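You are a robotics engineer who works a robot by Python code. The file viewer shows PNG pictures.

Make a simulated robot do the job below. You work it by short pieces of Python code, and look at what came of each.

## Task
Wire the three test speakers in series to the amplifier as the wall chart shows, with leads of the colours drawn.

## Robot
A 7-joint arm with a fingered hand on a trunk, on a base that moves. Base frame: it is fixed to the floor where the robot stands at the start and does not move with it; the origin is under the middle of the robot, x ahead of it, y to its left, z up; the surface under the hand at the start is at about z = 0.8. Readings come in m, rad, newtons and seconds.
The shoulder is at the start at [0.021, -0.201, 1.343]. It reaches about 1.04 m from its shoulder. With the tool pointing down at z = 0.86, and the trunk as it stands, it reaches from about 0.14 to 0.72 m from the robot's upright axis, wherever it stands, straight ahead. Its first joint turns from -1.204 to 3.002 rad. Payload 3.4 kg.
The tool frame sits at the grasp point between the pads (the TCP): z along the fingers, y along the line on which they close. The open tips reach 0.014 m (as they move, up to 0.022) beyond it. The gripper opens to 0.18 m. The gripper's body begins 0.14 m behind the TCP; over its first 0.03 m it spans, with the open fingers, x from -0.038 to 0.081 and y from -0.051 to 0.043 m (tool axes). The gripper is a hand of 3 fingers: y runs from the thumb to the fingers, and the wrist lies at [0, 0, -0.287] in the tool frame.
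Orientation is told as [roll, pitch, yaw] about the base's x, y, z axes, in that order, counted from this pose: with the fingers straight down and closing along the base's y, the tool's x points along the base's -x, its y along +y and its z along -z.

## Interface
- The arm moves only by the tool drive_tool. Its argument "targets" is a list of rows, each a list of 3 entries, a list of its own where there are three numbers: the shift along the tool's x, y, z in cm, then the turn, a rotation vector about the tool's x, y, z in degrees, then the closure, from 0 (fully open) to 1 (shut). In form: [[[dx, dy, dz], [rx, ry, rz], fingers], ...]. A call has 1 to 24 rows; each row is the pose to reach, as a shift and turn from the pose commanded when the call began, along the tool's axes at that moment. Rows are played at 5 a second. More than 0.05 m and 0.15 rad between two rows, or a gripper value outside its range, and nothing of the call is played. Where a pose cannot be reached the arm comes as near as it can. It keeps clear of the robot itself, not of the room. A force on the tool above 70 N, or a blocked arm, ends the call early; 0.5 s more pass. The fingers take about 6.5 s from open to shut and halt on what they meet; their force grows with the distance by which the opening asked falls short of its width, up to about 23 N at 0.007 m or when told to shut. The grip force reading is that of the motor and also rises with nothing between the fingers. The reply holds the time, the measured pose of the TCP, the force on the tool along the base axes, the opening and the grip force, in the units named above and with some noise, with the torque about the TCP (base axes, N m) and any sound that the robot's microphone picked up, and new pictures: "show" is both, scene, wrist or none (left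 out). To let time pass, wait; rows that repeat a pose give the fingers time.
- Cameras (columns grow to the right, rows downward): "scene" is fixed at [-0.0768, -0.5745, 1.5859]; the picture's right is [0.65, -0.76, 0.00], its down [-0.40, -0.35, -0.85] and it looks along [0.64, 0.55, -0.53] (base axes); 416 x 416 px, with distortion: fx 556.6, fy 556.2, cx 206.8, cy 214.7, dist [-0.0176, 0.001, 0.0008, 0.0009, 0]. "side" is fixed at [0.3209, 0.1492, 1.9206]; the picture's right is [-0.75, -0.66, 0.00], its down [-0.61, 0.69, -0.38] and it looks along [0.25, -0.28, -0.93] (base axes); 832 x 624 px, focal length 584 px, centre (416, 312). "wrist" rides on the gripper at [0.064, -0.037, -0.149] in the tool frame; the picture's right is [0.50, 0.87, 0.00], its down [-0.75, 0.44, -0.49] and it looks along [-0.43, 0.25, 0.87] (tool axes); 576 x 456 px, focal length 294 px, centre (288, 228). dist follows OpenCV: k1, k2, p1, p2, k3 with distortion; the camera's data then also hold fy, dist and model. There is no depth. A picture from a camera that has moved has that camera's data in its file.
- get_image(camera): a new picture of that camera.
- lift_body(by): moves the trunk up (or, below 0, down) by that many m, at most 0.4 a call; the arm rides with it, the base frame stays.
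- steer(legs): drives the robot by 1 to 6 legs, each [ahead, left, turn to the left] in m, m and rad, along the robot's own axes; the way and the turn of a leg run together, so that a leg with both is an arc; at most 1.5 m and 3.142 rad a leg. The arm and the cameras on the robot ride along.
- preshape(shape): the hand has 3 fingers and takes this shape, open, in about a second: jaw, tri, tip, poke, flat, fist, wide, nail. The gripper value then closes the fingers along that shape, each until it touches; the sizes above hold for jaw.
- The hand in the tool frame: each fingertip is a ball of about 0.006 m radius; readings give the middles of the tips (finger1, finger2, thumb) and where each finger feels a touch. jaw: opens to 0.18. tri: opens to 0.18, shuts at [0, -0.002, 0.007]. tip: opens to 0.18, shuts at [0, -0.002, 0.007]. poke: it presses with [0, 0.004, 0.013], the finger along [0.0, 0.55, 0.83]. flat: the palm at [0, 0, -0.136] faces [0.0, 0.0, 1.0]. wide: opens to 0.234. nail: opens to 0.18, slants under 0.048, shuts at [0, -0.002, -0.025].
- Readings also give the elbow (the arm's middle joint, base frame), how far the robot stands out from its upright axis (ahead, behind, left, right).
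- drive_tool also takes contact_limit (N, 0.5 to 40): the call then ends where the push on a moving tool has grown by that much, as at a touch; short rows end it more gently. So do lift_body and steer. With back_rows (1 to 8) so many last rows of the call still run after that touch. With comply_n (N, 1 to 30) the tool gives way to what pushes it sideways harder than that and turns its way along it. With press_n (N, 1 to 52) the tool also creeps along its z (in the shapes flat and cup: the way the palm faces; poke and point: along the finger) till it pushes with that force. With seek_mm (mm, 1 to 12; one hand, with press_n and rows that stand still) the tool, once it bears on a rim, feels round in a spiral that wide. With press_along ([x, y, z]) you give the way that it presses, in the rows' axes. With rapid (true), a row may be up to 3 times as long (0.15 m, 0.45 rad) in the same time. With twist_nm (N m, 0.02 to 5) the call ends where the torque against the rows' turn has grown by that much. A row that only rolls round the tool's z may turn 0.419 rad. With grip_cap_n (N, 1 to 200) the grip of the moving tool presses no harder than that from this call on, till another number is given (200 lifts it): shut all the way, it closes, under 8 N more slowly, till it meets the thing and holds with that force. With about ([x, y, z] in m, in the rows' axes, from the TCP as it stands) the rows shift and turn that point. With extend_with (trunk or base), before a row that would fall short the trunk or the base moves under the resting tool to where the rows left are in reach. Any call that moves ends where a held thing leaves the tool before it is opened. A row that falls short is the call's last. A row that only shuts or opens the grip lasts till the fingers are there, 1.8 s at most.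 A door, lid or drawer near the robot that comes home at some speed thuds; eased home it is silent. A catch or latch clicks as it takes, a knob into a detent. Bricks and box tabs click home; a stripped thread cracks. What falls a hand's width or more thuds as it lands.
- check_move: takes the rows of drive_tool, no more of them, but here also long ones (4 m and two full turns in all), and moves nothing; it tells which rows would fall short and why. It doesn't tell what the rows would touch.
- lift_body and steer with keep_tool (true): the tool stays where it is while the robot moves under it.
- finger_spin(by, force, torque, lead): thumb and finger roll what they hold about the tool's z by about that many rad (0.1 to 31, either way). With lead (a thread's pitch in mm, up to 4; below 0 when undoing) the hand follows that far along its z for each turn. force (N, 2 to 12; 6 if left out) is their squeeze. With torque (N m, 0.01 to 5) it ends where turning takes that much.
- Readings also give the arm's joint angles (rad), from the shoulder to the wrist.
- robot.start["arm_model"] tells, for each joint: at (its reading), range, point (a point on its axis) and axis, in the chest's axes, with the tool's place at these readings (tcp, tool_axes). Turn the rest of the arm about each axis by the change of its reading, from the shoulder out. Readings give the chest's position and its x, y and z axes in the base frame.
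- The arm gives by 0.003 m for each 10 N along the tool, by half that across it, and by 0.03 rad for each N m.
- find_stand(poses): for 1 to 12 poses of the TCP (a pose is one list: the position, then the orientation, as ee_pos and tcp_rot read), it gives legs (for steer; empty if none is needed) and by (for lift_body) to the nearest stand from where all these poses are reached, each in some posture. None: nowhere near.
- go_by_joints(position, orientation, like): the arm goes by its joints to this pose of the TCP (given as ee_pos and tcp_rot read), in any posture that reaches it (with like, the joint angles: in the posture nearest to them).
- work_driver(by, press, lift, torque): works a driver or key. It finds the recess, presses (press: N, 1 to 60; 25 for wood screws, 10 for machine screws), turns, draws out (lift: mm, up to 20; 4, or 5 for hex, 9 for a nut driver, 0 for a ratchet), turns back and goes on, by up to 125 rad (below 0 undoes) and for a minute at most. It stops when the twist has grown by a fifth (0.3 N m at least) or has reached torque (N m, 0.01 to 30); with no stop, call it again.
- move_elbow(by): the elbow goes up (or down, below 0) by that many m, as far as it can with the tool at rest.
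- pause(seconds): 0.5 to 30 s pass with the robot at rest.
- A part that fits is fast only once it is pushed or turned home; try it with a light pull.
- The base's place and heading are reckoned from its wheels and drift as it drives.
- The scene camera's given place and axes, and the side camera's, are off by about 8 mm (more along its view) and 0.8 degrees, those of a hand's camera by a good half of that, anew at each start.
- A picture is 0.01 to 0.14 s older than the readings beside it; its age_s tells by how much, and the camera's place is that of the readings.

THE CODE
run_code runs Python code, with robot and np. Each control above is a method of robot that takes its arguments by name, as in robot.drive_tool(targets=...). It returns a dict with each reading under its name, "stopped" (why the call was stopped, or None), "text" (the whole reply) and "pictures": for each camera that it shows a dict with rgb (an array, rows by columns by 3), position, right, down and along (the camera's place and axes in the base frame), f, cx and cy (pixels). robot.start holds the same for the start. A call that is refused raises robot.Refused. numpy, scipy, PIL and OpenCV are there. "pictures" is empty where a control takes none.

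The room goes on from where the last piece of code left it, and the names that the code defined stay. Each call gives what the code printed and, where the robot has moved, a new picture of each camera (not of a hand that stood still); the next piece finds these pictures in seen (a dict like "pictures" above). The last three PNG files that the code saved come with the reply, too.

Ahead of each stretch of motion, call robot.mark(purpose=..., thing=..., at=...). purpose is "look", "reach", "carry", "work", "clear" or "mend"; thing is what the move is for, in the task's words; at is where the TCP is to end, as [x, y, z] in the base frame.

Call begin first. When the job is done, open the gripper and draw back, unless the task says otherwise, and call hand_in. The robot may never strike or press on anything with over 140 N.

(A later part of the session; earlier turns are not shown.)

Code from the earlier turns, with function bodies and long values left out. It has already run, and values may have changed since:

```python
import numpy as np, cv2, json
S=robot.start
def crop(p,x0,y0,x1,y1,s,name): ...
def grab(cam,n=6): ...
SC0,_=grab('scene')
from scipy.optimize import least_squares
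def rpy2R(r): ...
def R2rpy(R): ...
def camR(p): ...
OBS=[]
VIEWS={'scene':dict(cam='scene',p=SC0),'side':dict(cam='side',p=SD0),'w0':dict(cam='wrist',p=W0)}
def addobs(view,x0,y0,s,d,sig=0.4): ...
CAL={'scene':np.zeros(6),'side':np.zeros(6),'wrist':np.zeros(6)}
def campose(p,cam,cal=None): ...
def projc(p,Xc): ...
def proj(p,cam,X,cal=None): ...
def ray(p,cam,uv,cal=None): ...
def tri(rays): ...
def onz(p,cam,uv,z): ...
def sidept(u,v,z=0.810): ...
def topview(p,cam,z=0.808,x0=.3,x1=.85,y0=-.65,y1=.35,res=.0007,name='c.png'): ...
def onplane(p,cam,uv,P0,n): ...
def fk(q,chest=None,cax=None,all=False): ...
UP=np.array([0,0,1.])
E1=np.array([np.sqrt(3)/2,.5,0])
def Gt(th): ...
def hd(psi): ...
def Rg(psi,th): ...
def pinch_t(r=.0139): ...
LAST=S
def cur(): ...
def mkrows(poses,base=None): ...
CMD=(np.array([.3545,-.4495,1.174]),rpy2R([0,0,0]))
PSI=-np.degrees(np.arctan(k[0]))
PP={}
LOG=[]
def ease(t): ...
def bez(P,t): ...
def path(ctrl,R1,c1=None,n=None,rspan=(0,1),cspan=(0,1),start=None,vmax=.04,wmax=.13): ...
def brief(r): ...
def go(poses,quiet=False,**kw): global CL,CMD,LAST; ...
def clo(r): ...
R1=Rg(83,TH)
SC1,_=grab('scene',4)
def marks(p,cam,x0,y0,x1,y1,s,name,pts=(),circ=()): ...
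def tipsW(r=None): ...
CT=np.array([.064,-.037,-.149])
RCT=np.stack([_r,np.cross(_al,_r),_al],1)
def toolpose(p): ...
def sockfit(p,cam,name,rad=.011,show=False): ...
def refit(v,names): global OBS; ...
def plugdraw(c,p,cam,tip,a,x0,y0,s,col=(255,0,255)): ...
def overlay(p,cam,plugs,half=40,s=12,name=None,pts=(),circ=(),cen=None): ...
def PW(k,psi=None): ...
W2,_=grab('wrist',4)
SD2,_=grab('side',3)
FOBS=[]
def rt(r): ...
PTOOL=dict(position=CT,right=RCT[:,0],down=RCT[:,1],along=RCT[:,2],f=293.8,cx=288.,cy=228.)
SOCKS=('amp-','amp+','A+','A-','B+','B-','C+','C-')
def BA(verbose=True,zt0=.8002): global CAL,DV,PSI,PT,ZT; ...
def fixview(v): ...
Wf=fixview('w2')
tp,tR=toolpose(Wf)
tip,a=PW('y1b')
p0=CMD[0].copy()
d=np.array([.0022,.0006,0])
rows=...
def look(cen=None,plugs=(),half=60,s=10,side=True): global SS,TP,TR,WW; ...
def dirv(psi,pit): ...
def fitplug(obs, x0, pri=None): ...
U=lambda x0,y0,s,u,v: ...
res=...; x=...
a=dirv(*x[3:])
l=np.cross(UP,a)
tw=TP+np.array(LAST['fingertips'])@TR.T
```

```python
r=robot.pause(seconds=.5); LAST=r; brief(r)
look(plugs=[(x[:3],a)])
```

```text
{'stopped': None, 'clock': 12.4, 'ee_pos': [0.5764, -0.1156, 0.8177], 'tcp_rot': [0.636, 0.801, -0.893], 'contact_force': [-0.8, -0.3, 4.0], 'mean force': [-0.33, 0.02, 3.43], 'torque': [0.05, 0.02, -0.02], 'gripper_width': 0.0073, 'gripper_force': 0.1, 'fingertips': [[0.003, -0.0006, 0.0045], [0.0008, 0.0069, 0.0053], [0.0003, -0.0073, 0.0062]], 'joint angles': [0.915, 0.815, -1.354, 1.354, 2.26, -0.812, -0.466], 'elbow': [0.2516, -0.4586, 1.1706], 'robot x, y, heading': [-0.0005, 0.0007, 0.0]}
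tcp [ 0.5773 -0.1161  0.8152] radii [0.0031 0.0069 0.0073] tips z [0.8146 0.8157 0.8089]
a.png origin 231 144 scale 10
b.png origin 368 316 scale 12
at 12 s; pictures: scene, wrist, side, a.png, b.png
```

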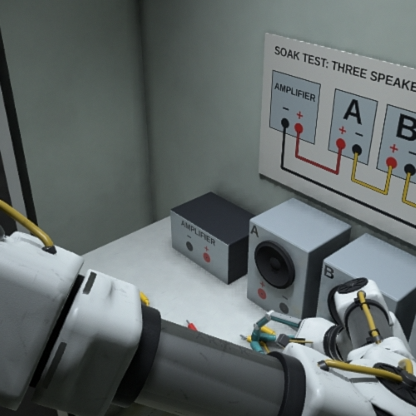

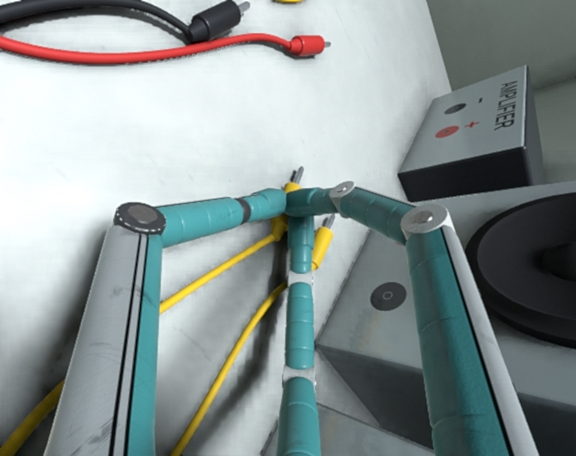

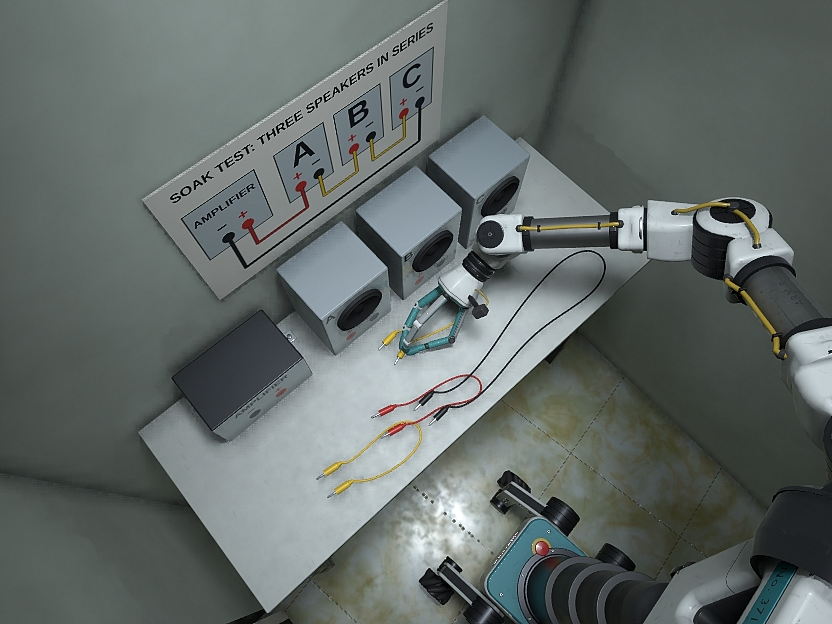

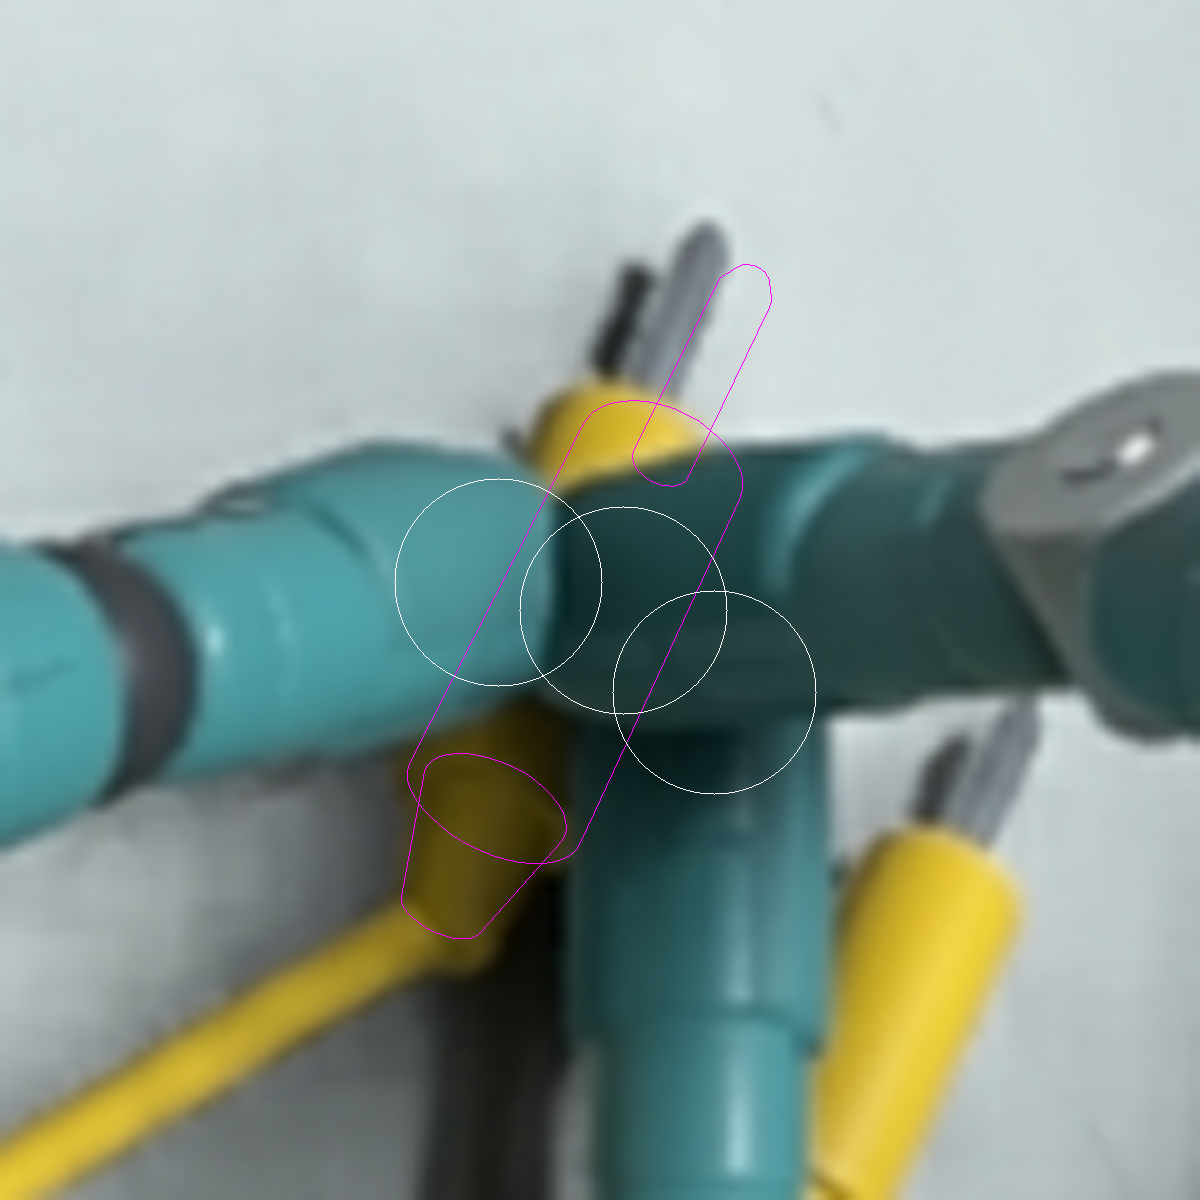

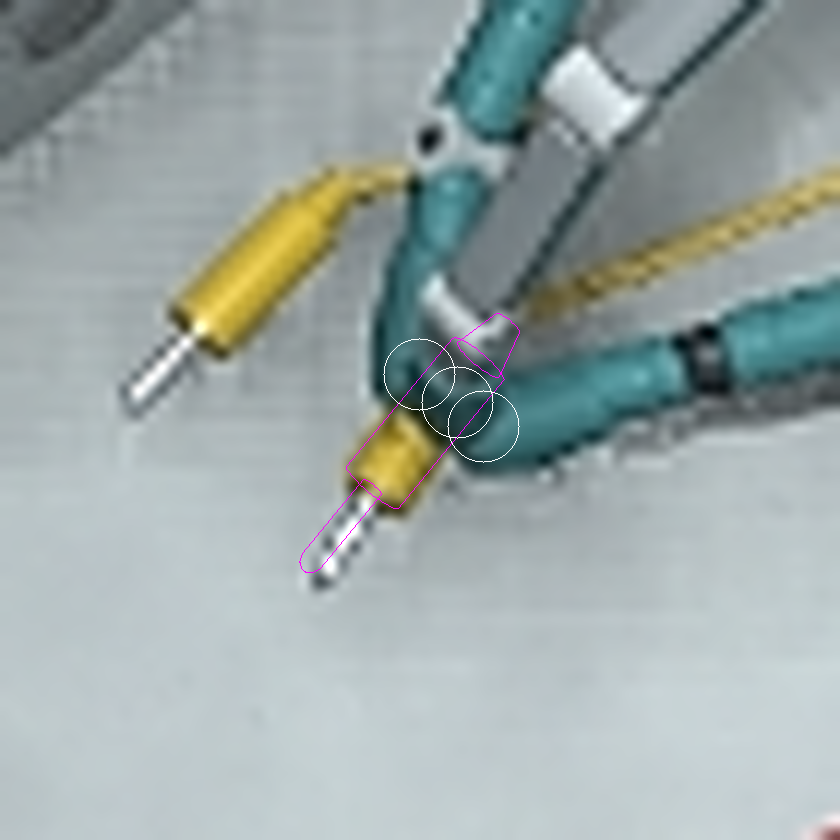

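```python
x,res=fitplug([(WW,'wrist',.002,U(231,144,10,702,252),1),(WW,'wrist',.054,U(231,144,10,445,940),1.5),(SS,'side',.002,U(368,316,12,324,572),.3),(SS,'side',.018,U(368,316,12,374,500),.3)],[.58,-.075,.8057,90,0],lambda t,a:[(t[2]-.8057)/.0002,a[2]/.003])
print(x,res)
tp,tR=toolpose(fixview('w1')); e=tR@E1; n=np.cross(e,tR[:,2])
for uv in((317,445),(342,325),(512,225),(277,420),(318,305)):
    X=onplane(SC1,'scene',U(230,270,10,*uv),tp,n)-tp; print('f1',X@e,X@tR[:,2])
def fkr(r): return fk(r['joint angles'],r['chest position'],r['chest axes'])
for r in [S]+LOG+[LAST]:
    p,R=fkr(r); print(p,(np.array(r['ee_pos'])-p)*1000,r['chest position'],r['chest axes'][2])
# speaker rim
for v,uvs in(('w1',[(969/2.5,620/2.5),(1352/2.5,560/2.5)]),):
    for uv in uvs:
        for off in(0.005,.01,.015):
            X=onplane(fixview(v),'wrist',uv,PT['A+']-hd(PSI)*off,hd(PSI)); print(off,X)
def ringpts(c,rad,off): 
    l=np.cross(UP,hd(PSI)); return [c-hd(PSI)*off+rad*(np.cos(t)*l+np.sin(t)*UP) for t in np.linspace(0,2*np.pi,24)]
cA=(PT['A+']+PT['A-'])/2; cA[2]=.925
marks(SC0,'scene',240,220,330,320,10,'a.png',pts=ringpts(cA,.053,0)+ringpts(cA,.049,.010))
marks(fixview('w1'),'wrist',360,160,576,320,5,'b.png',pts=ringpts(cA,.053,0)+ringpts(cA,.049,.010))
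```

```text
[ 0.5741 -0.0747  0.8056 99.553   0.0275] [ 2.1612 -0.4701  0.7835 -0.7636  0.5141  0.5508  1.1165 -1.3662 -0.7385  0.1603]
f1 0.022224804998115924 0.006780827102836541
f1 0.045558327906581826 -0.014464778504905408
f1 0.06251990091855789 -0.07097189345040412
f1 0.02734809015837855 0.015537588337303
f1 0.049621910422797136 -0.009989754981630851
[ 0.3544 -0.4426  1.178 ] [ 1.2141 -8.1399 -4.5752] [0.0033, -0.0073, 1.3443] [0.006, -0.006, 1.0]
[ 0.5701 -0.134   0.8756] [ 0.815  -7.2373 -2.902 ] [0.0057, -0.0064, 1.3425] [0.0075, -0.0051, 1.0]
[ 0.5744 -0.1116  0.8316] [-0.0361 -5.2742 -1.2549] [0.0059, -0.0061, 1.3423] [0.0076, -0.0049, 1.0]
[ 0.5752 -0.1118  0.8204] [-0.1904 -5.1137 -0.9957] [0.0058, -0.006, 1.3423] [0.0075, -0.0049, 1.0]
[ 0.5785 -0.1099  0.8195] [-0.9566 -6.6247 -2.3061] [0.0056, -0.006, 1.3423] [0.0074, -0.0048, 1.0]
[ 0.5772 -0.1109  0.8194] [-0.7662 -4.7098 -1.6505] [0.0052, -0.006, 1.3423] [0.007, -0.0049, 1.0]
0.005 [ 0.6598 -0.0953  0.8815]
0.01 [ 0.6542 -0.1     0.885 ]
0.015 [ 0.6486 -0.1047  0.8885]
0.005 [ 0.6616 -0.0803  0.972 ]
0.01 [ 0.6559 -0.0855  0.9725]
0.015 [ 0.6503 -0.0907  0.973 ]
at 12 s; pictures: a.png, b.png
```

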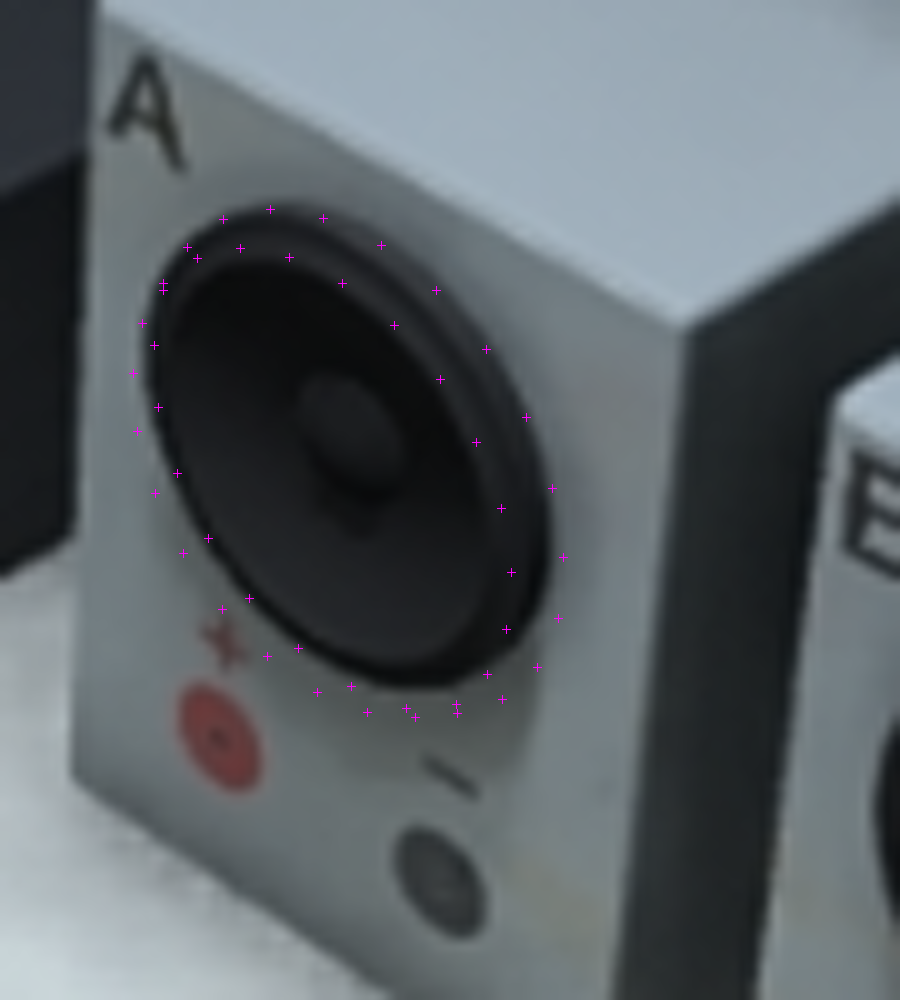

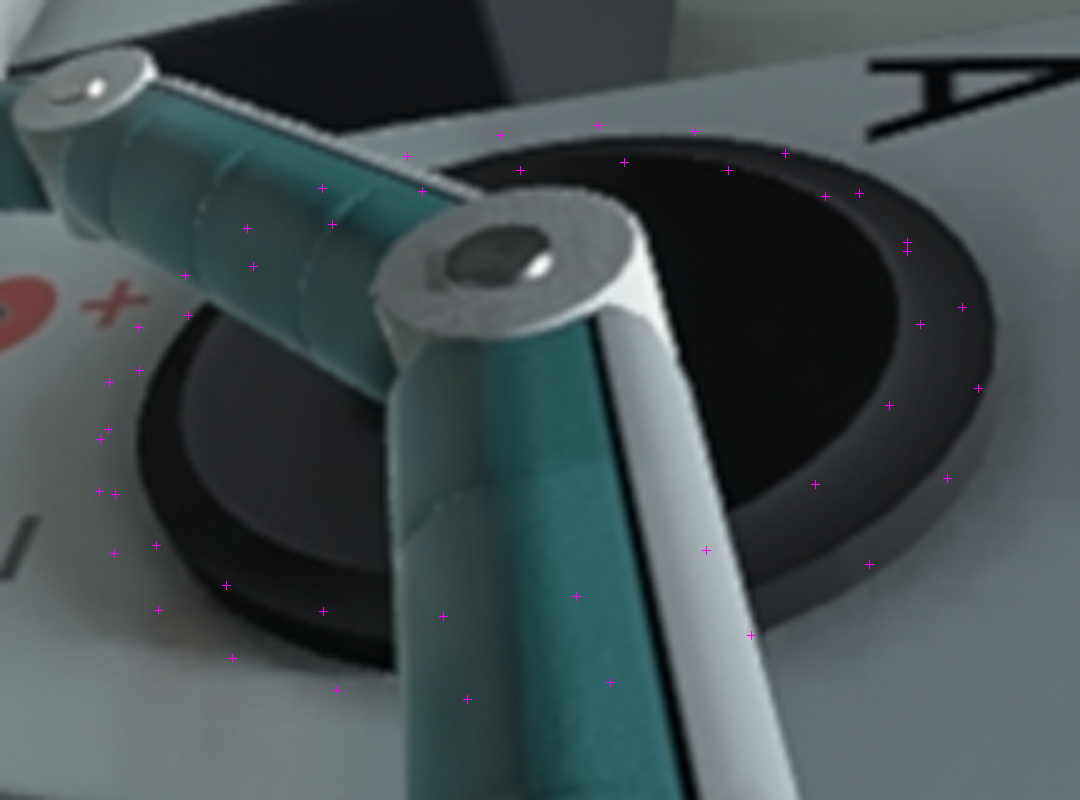

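```python
tip=x[:3].copy(); a=hd(x[3]); pin=tip-a*.0395
R1=Rg(85,54)
def gpose(pin,R,r,zc,rc=.0136):
    p=pin-R@pinch_t(rc); p[2]=zc-(R@pinch_t(r))[2]; return p
pg=gpose(pin,R1,.0136,.8062)
robot.mark(purpose='mend',thing='yellow lead, first plug',at=pg.tolist())
p0,Ra=CMD
rows=[(p0+UP*.001,Ra,clo(.010)),(p0+UP*.002,Ra,clo(.014)),(p0+UP*.003,Ra,clo(.018)),(p0+UP*.0035,Ra,clo(.018)),(p0+UP*.0036,Ra,clo(.018)),(gpose(pin,R1,.018,.808),R1,clo(.018)),(gpose(pin,R1,.018,.8068),R1,clo(.018))]
r=go(rows,grip_cap_n=4)
look(plugs=[(tip,a)])
```

```text
{'stopped': None, 'clock': 14.5, 'ee_pos': [0.5796, -0.1152, 0.8197], 'tcp_rot': [0.601, 0.774, -0.883], 'contact_force': [-1.3, -0.9, 3.8], 'torque': [0.02, -0.01, -0.04], 'gripper_width': 0.0241, 'gripper_force': 0.0, 'fingertips': [[0.016, 0.009, 0.0074], [-0.0164, 0.01, 0.007], [0.0001, -0.0185, 0.0073]], 'touch': [None, [-0.0184, 0.0071, 0.014], [-0.0049, -0.0199, 0.0147]], 'joint angles': [0.948, 0.799, -1.377, 1.346, 2.22, -0.841, -0.438], 'elbow': [0.2602, -0.4594, 1.177], "joints allow a turn about the tool's z of": [3.84, -2.618], 'robot x, y, heading': [-0.0005, 0.0007, 0.0]}
meas-cmd mm [-0.9529  0.1022  1.5044] deg [-0.1465 -0.0275 -0.0086]
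tcp [ 0.5802 -0.1165  0.8182] radii [0.0184 0.0192 0.0185] tips z [0.8287 0.8067 0.8065]
a.png origin 231 144 scale 10
b.png origin 367 314 scale 12
at 15 s; pictures: scene, wrist, side, a.png, b.png
```

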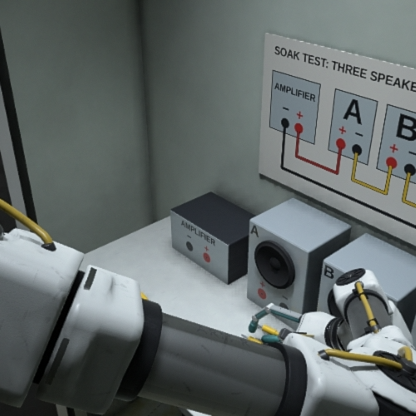

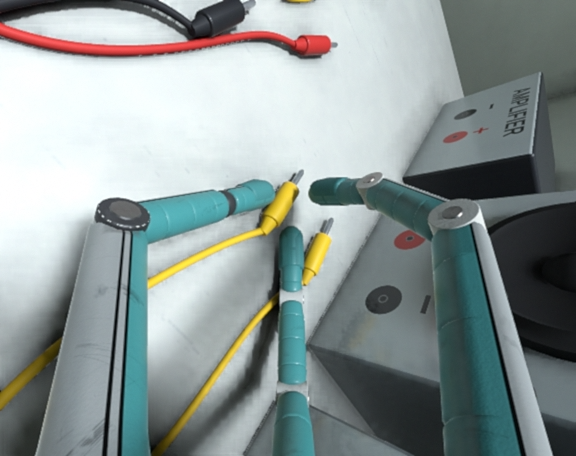

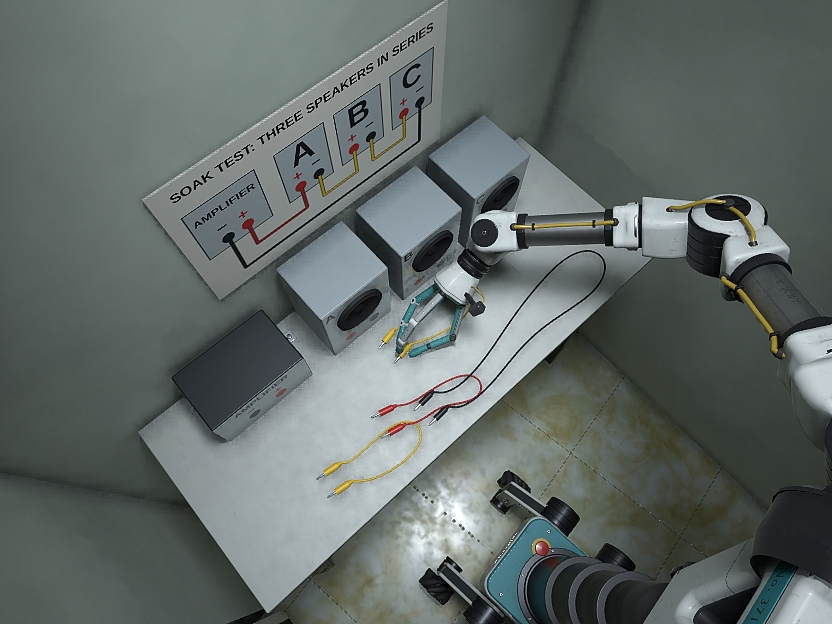

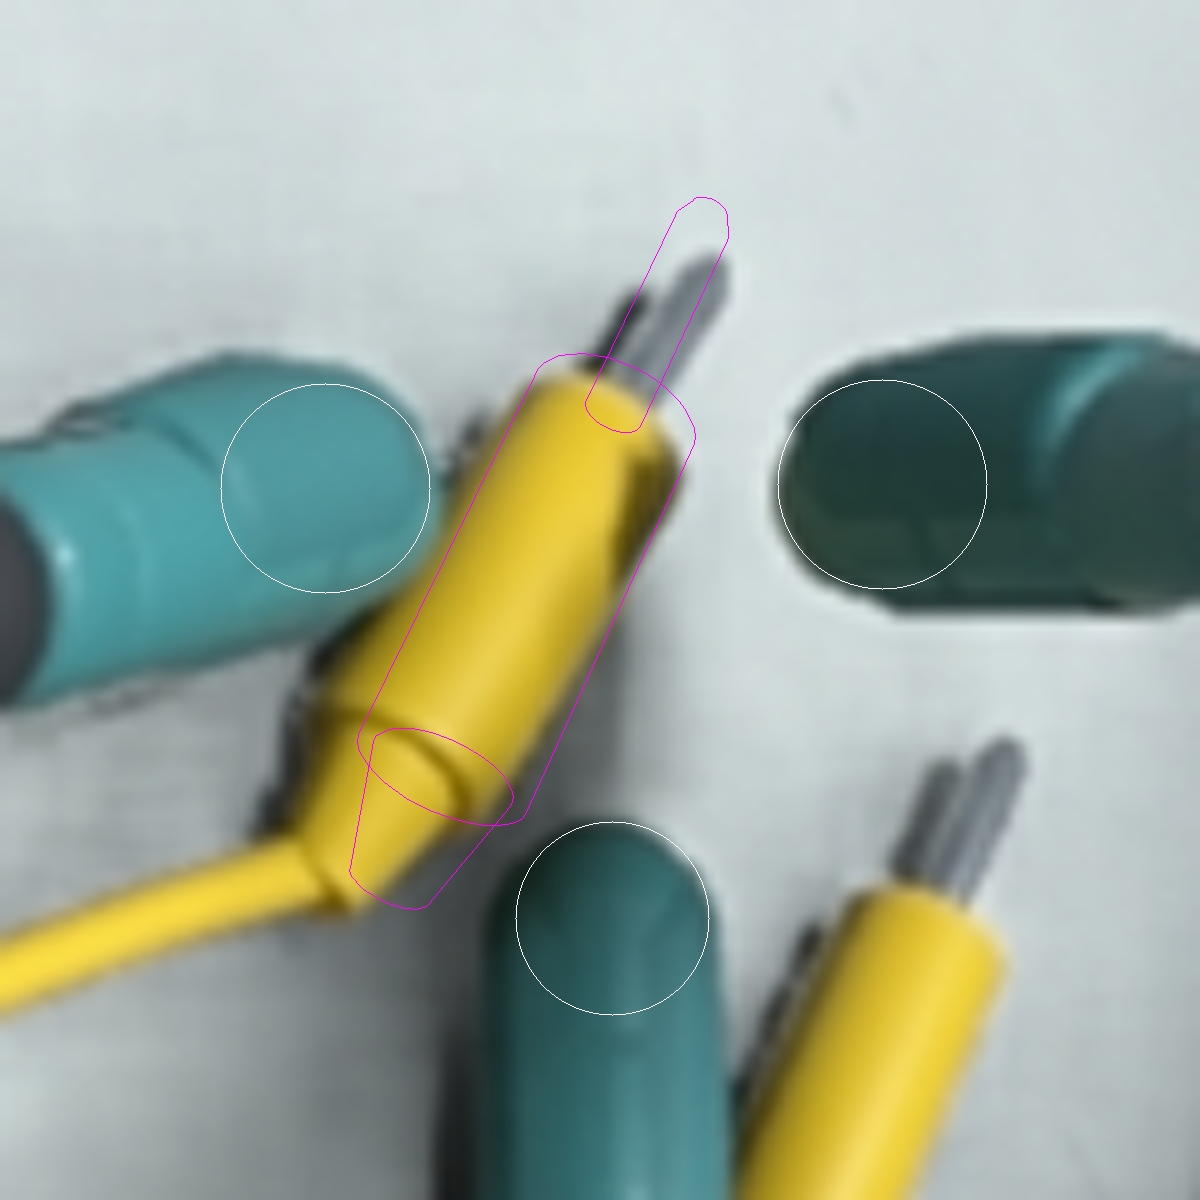

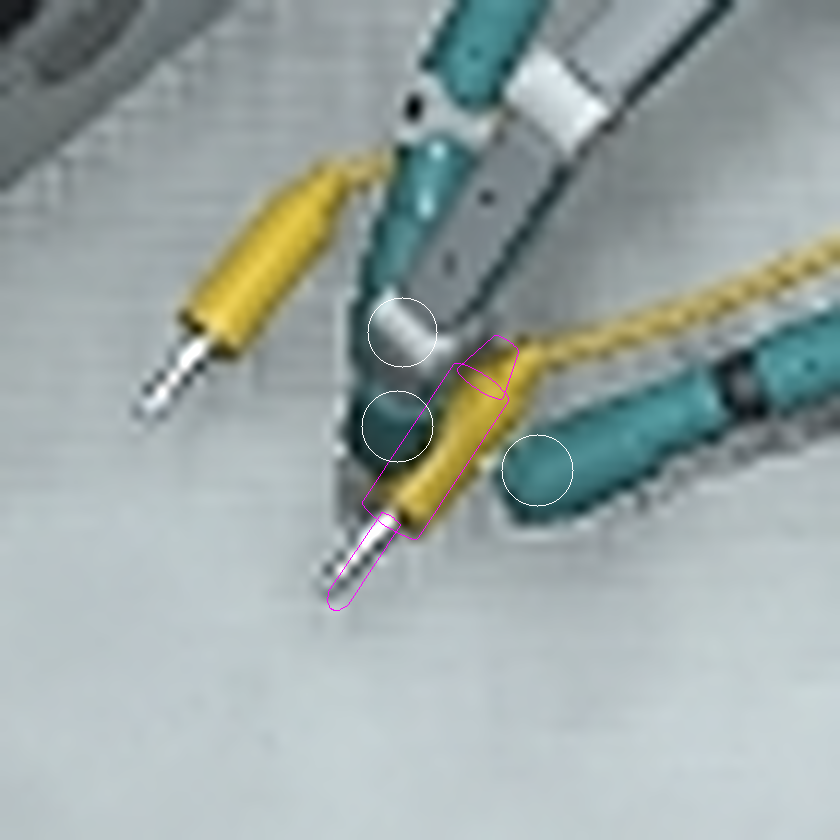

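```python
p0=CMD[0].copy(); d=np.array([-.002,-.0005,0])
rows=[(p0+d*.7,R1,clo(.016)),(p0+d-UP*.0008,R1,clo(.014)),(p0+d-UP*.0016,R1,1)]+[(p0+d-UP*.0017,R1,1)]*4
r=go(rows,grip_cap_n=4)
look()
```

```text
{'stopped': None, 'clock': 16.0, 'ee_pos': [0.5781, -0.1162, 0.8171], 'tcp_rot': [0.602, 0.775, -0.883], 'contact_force': [0.0, 0.2, 0.4], 'mean force': [-0.06, 0.45, 0.33], 'torque': [-0.01, 0.05, 0.02], 'gripper_width': 0.0177, 'gripper_force': 2.8, 'fingertips': [[0.0079, 0.0056, 0.0064], [-0.0105, 0.0075, 0.0057], [0.0004, -0.0132, 0.0058]], 'touch': [None, [-0.0092, 0.0019, 0.0065], [-0.0036, -0.0106, 0.0079]], 'joint angles': [0.942, 0.799, -1.375, 1.346, 2.22, -0.84, -0.442], 'elbow': [0.2583, -0.4542, 1.176], "joints allow a turn about the tool's z of": [3.84, -2.618], 'robot x, y, heading': [-0.0005, 0.0007, 0.0]}
meas-cmd mm [-0.4529 -0.3978  0.6044] deg [-0.0762 -0.0227 -0.0487]
tcp [ 0.5789 -0.1154  0.815 ] radii [0.0097 0.0129 0.0132] tips z [0.819  0.8073 0.8065]
a.png origin 231 144 scale 10
b.png origin 367 316 scale 12
at 16 s; pictures: scene, wrist, side, a.png, b.png
```

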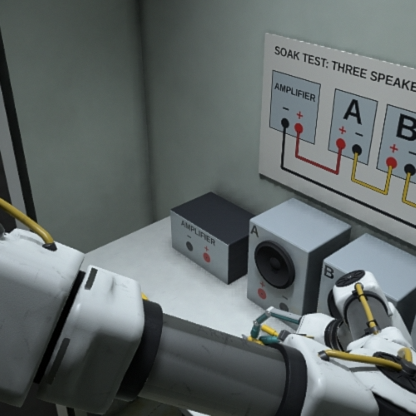

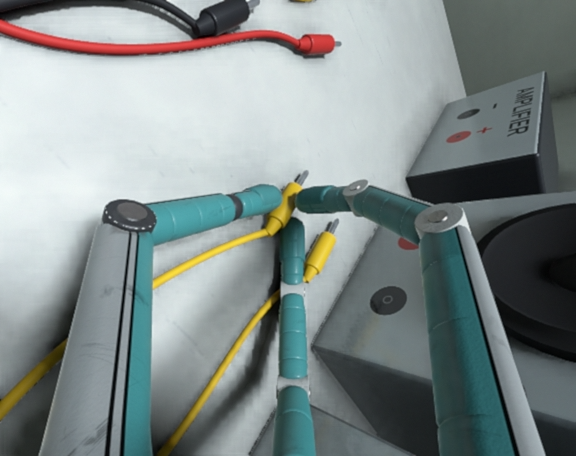

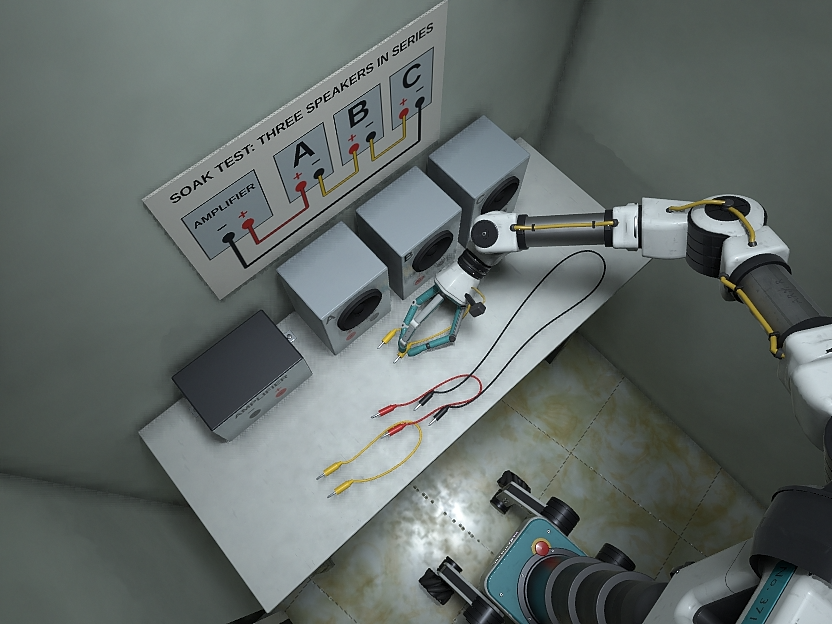

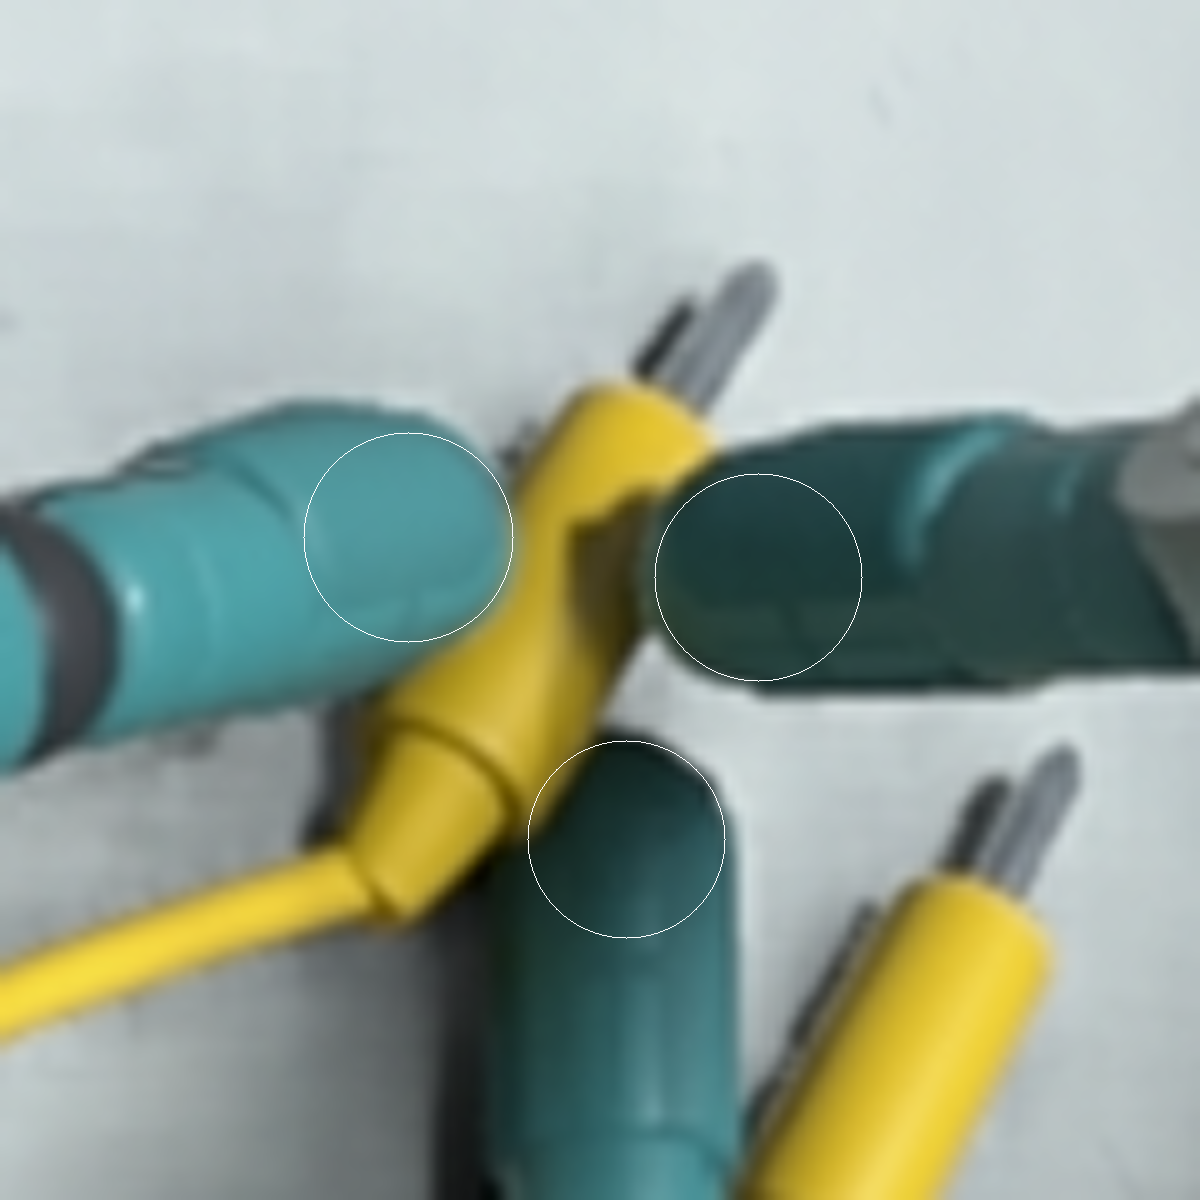

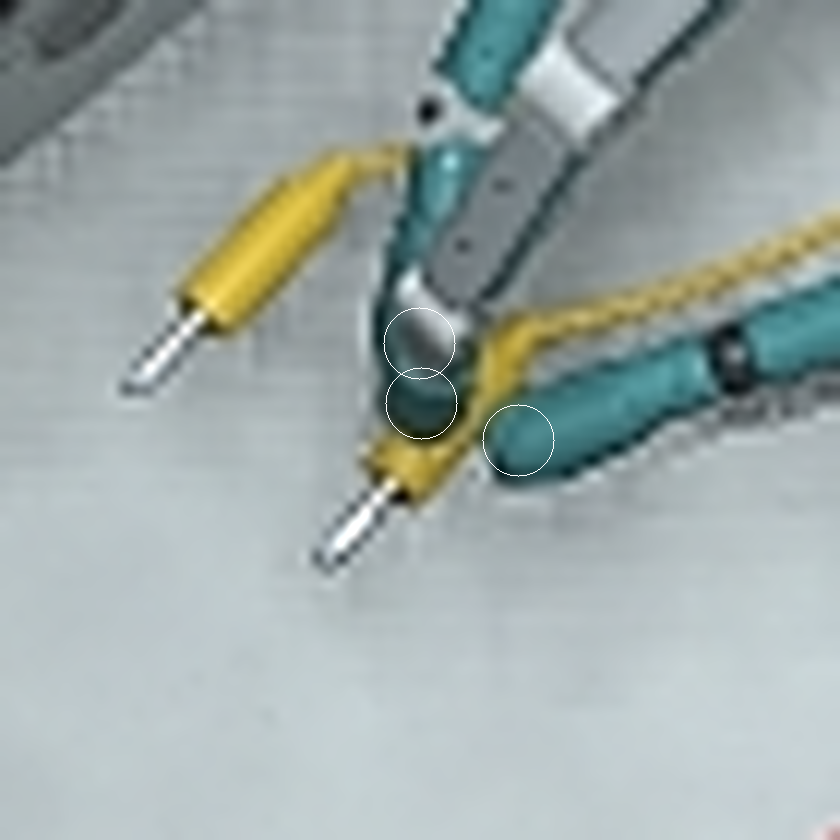

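```python
p0=CMD[0].copy(); p1=p0+np.array([-.02,-.015,.04])
robot.mark(purpose='carry',thing='yellow lead, first plug',at=p1.tolist())
r=go(path([p0+UP*.03,p1],R1,n=7))
look()
```

```text
{'stopped': None, 'clock': 17.8, 'ee_pos': [0.5587, -0.13, 0.8555], 'tcp_rot': [0.6, 0.773, -0.884], 'contact_force': [0.8, -0.4, -0.9], 'torque': [0.03, 0.0, 0.01], 'gripper_width': 0.0177, 'gripper_force': 3.0, 'fingertips': [[0.0079, 0.0056, 0.0064], [-0.0105, 0.0075, 0.0057], [0.0004, -0.0132, 0.0058]], 'touch': [None, [-0.0087, 0.0023, 0.006], [-0.0034, -0.0091, 0.0063]], 'joint angles': [0.988, 0.918, -1.403, 1.517, 2.215, -0.812, -0.365], 'elbow': [0.2407, -0.4857, 1.2043], "joints allow a turn about the tool's z of": [3.665, -2.793], 'robot x, y, heading': [-0.0005, 0.0007, 0.0]}
meas-cmd mm [ 0.1471  0.8022 -0.9956] deg [-0.2168 -0.0321 -0.0259]
tcp [ 0.5602 -0.1303  0.8555] radii [0.0097 0.0129 0.0132] tips z [0.8595 0.8478 0.847 ]
a.png origin 231 144 scale 10
b.png origin 380 310 scale 12
at 18 s; pictures: scene, wrist, side, a.png, b.png
```

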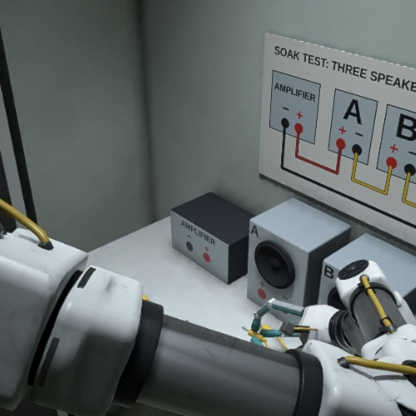

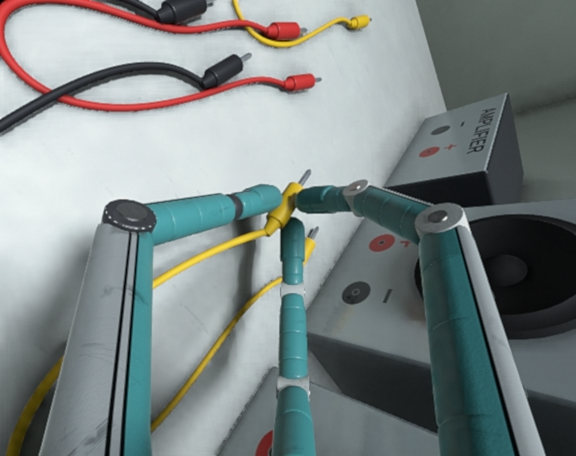

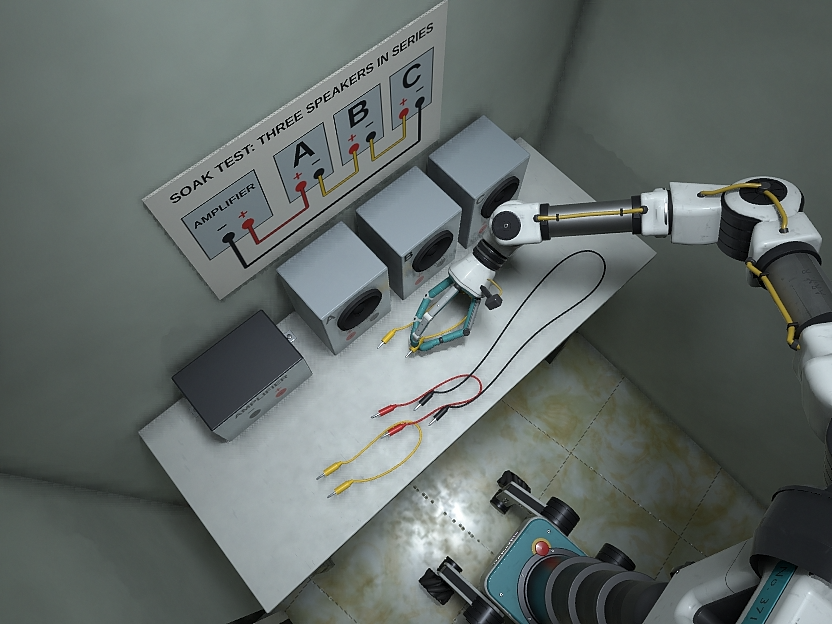

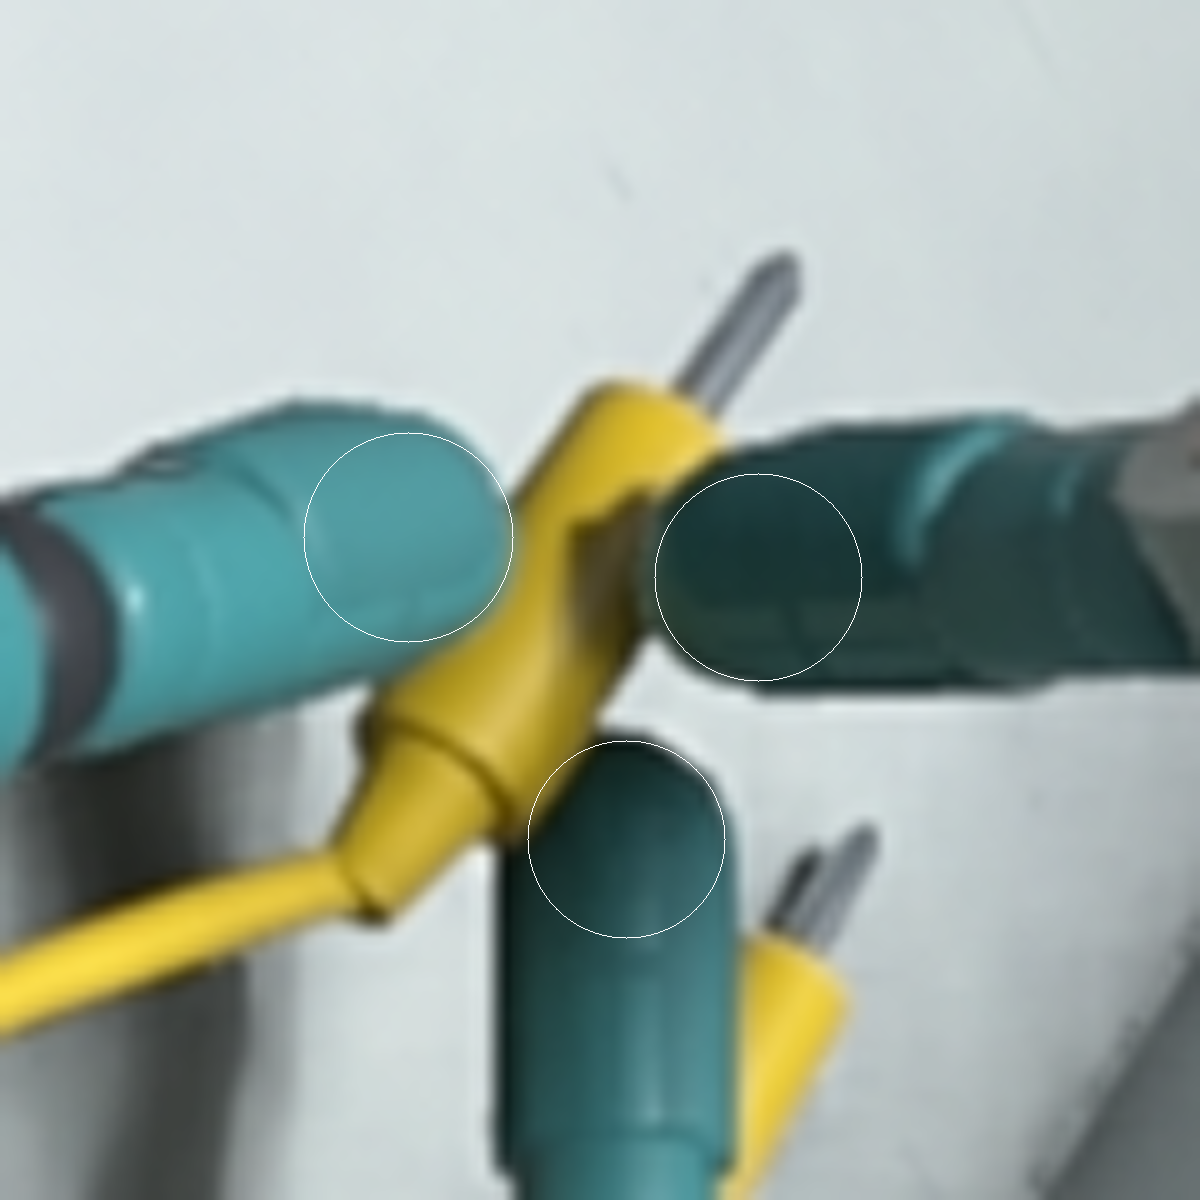

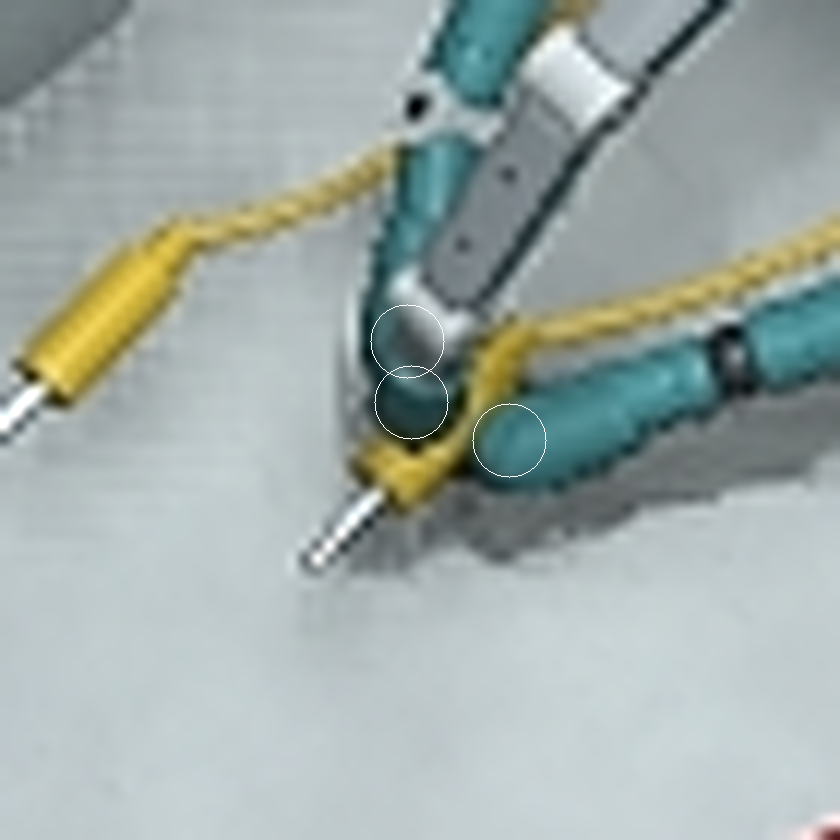

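```python
PROF=[(0.0,.0006),(.0008,.0011),(.0028,.0019),(.018,.0019),(.018,.0055),(.046,.0055),(.046,.0045),(.054,.0025)]
def contour(p,cam,tip,a):
    # silhouette samples: (d, radial vector) in 3D and outward normals in the picture
    t,R=campose(p,cam); v=t-(tip-a*.025); v-=a*(v@a); v/=np.linalg.norm(v); w=np.cross(a,v)
    P=[];Q=[];K=[]
    def add(X,T,k): P.append(X);Q.append(X+T*1e-4);K.append(k)
    for sg in(1,-1):
        for d in np.linspace(.0035,.0125,10): add(tip-a*d+sg*w*.0019,a,0)
        for d in np.linspace(.020,.044,14): add(tip-a*d+sg*w*.0055,a,1)
        for d in np.linspace(.0495,.053,3): add(tip-a*d+sg*w*(.0045-(d-.046)/4),a+sg*w*.25,2)
    for ph in np.radians(np.linspace(-60,60,9)):
        e=np.cos(ph)*v+np.sin(ph)*w; T=-np.sin(ph)*v+np.cos(ph)*w
        add(tip-a*.018+e*.0055,T,3)
    for ph in np.radians([-25,0,25]):
        e=np.cos(ph)*v+np.sin(ph)*w; T=-np.sin(ph)*v+np.cos(ph)*w
        add(tip+e*.0006,T,4)
    uv=proj(p,cam,np.array(P)); tq=proj(p,cam,np.array(Q))-uv; n=np.stack([tq[:,1],-tq[:,0]],1); n/=np.linalg.norm(n,axis=1)[:,None]
    return uv,n,np.array(K)
def edgefit(img,p,x0,pri,basis,its=(4,2.5,1.5,1.2),skip=()):
    im=img['f32']; teal=((im[...,1]>im[...,0]*1.25+3)&(im[...,2]>im[...,0]*1.2+3)).astype(np.uint8); teal=cv2.dilate(teal,np.ones((3,3),np.uint8))
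    x=np.array(x0,float)
    un=lambda x:(basis@x[:3],basis@dirv(x[3],x[4]))
    for rng in its:
        uv,n,K=contour(p,'wrist',*un(x)); ss=np.arange(-rng-.5,rng+.51,.1)
        q=(uv[:,None]+n[:,None]*ss[None,:,None]-.5).astype(np.float32); v=cv2.remap(im,q[...,0],q[...,1],cv2.INTER_CUBIC)
        g=np.linalg.norm(v[:,10:]-v[:,:-10],axis=2); j=g.argmax(1); off=ss[5:-5][j]; e=uv+n*off[:,None]
        ok=(g.max(1)>9)&(j>0)&(j<g.shape[1]-1)&(teal[uv[:,1].astype(int),uv[:,0].astype(int)]==0)&~np.isin(K,skip)
        def f(x):
            u2,_,_=contour(p,'wrist',*un(x)); return np.r_[(((u2-e)*n).sum(1)/.35)[ok],pri(x[:3],dirv(x[3],x[4]))]
        m=ok.sum()
        def loss(z):
            r=np.stack([np.log1p(z),1/(1+z),-1/(1+z)**2]); r[0,m:]=z[m:]; r[1,m:]=1; r[2,m:]=0; return r
        s=least_squares(f,x,x_scale=[.001]*3+[1,1],loss=loss); x=s.x
    print('edges',[int((ok&(K==k)).sum()) for k in range(5)],'rms px',(np.sqrt(np.mean(s.fun[:m]**2))*.35).round(2),'pri',s.fun[m:].round(1))
    return x
GB=Gt(54)
def showfit(x,img=None,name='a.png',pts=()):
    p=dict(PTOOL); p['rgb']=(img or WW)['rgb']; overlay(p,'wrist',[(GB@x[:3],GB@dirv(x[3],x[4]))],half=50,s=12,name=name,pts=pts,cen=np.array([0,0,.016]))
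# on the table (picture before the lift): level, axis 5.5 mm over the table, TCP 16.6 mm over it
def f(x):
    a=dirv(x[3],0); return np.r_[proj(PTOOL,'wrist',GB@(x[:3]-a*.002))-U(231,144,10,752,290),proj(PTOOL,'wrist',GB@(x[:3]-a*.054))-U(231,144,10,378,882),(x[2]+.0111)/.0002]
s=least_squares(f,[.04,0,-.011,0],x_scale=[.001]*3+[1]); print('table',s.x,s.fun, 'pinch nominal',GB.T@pinch_t(.0133))
DP=.039; PINCH=s.x[:3]-dirv(s.x[3],0)*DP; print(PINCH)
XH=edgefit(WW,PTOOL,np.r_[s.x[:2],s.x[2]+.002,s.x[3],3],lambda t,a:(t-a*DP-PINCH)/np.array([.001,.0005,.0003]),GB); print(XH)
showfit(XH)
_=overlay(SS,'side',[(CMD[0]+CMD[1]@GB@XH[:3],CMD[1]@GB@dirv(*XH[3:]))],half=35,s=12,name='b.png')
```

```text
table [ 0.0409  0.0043 -0.0111  7.0902] [ 0.0447 -0.0314 -0.0291  0.0263 -0.0048] pinch nominal [ 0.0018  0.     -0.0095]
[ 0.0022 -0.0005 -0.0111]
edges [20, 10, 5, 7, 3] rms px 0.46 pri [ 0.4 -0.3  0.3]
[ 0.0413  0.0043 -0.0091  7.1653  2.7745]
a.png origin 241 151 scale 12
b.png origin 378 313 scale 12
at 18 s; pictures: a.png, b.png
```

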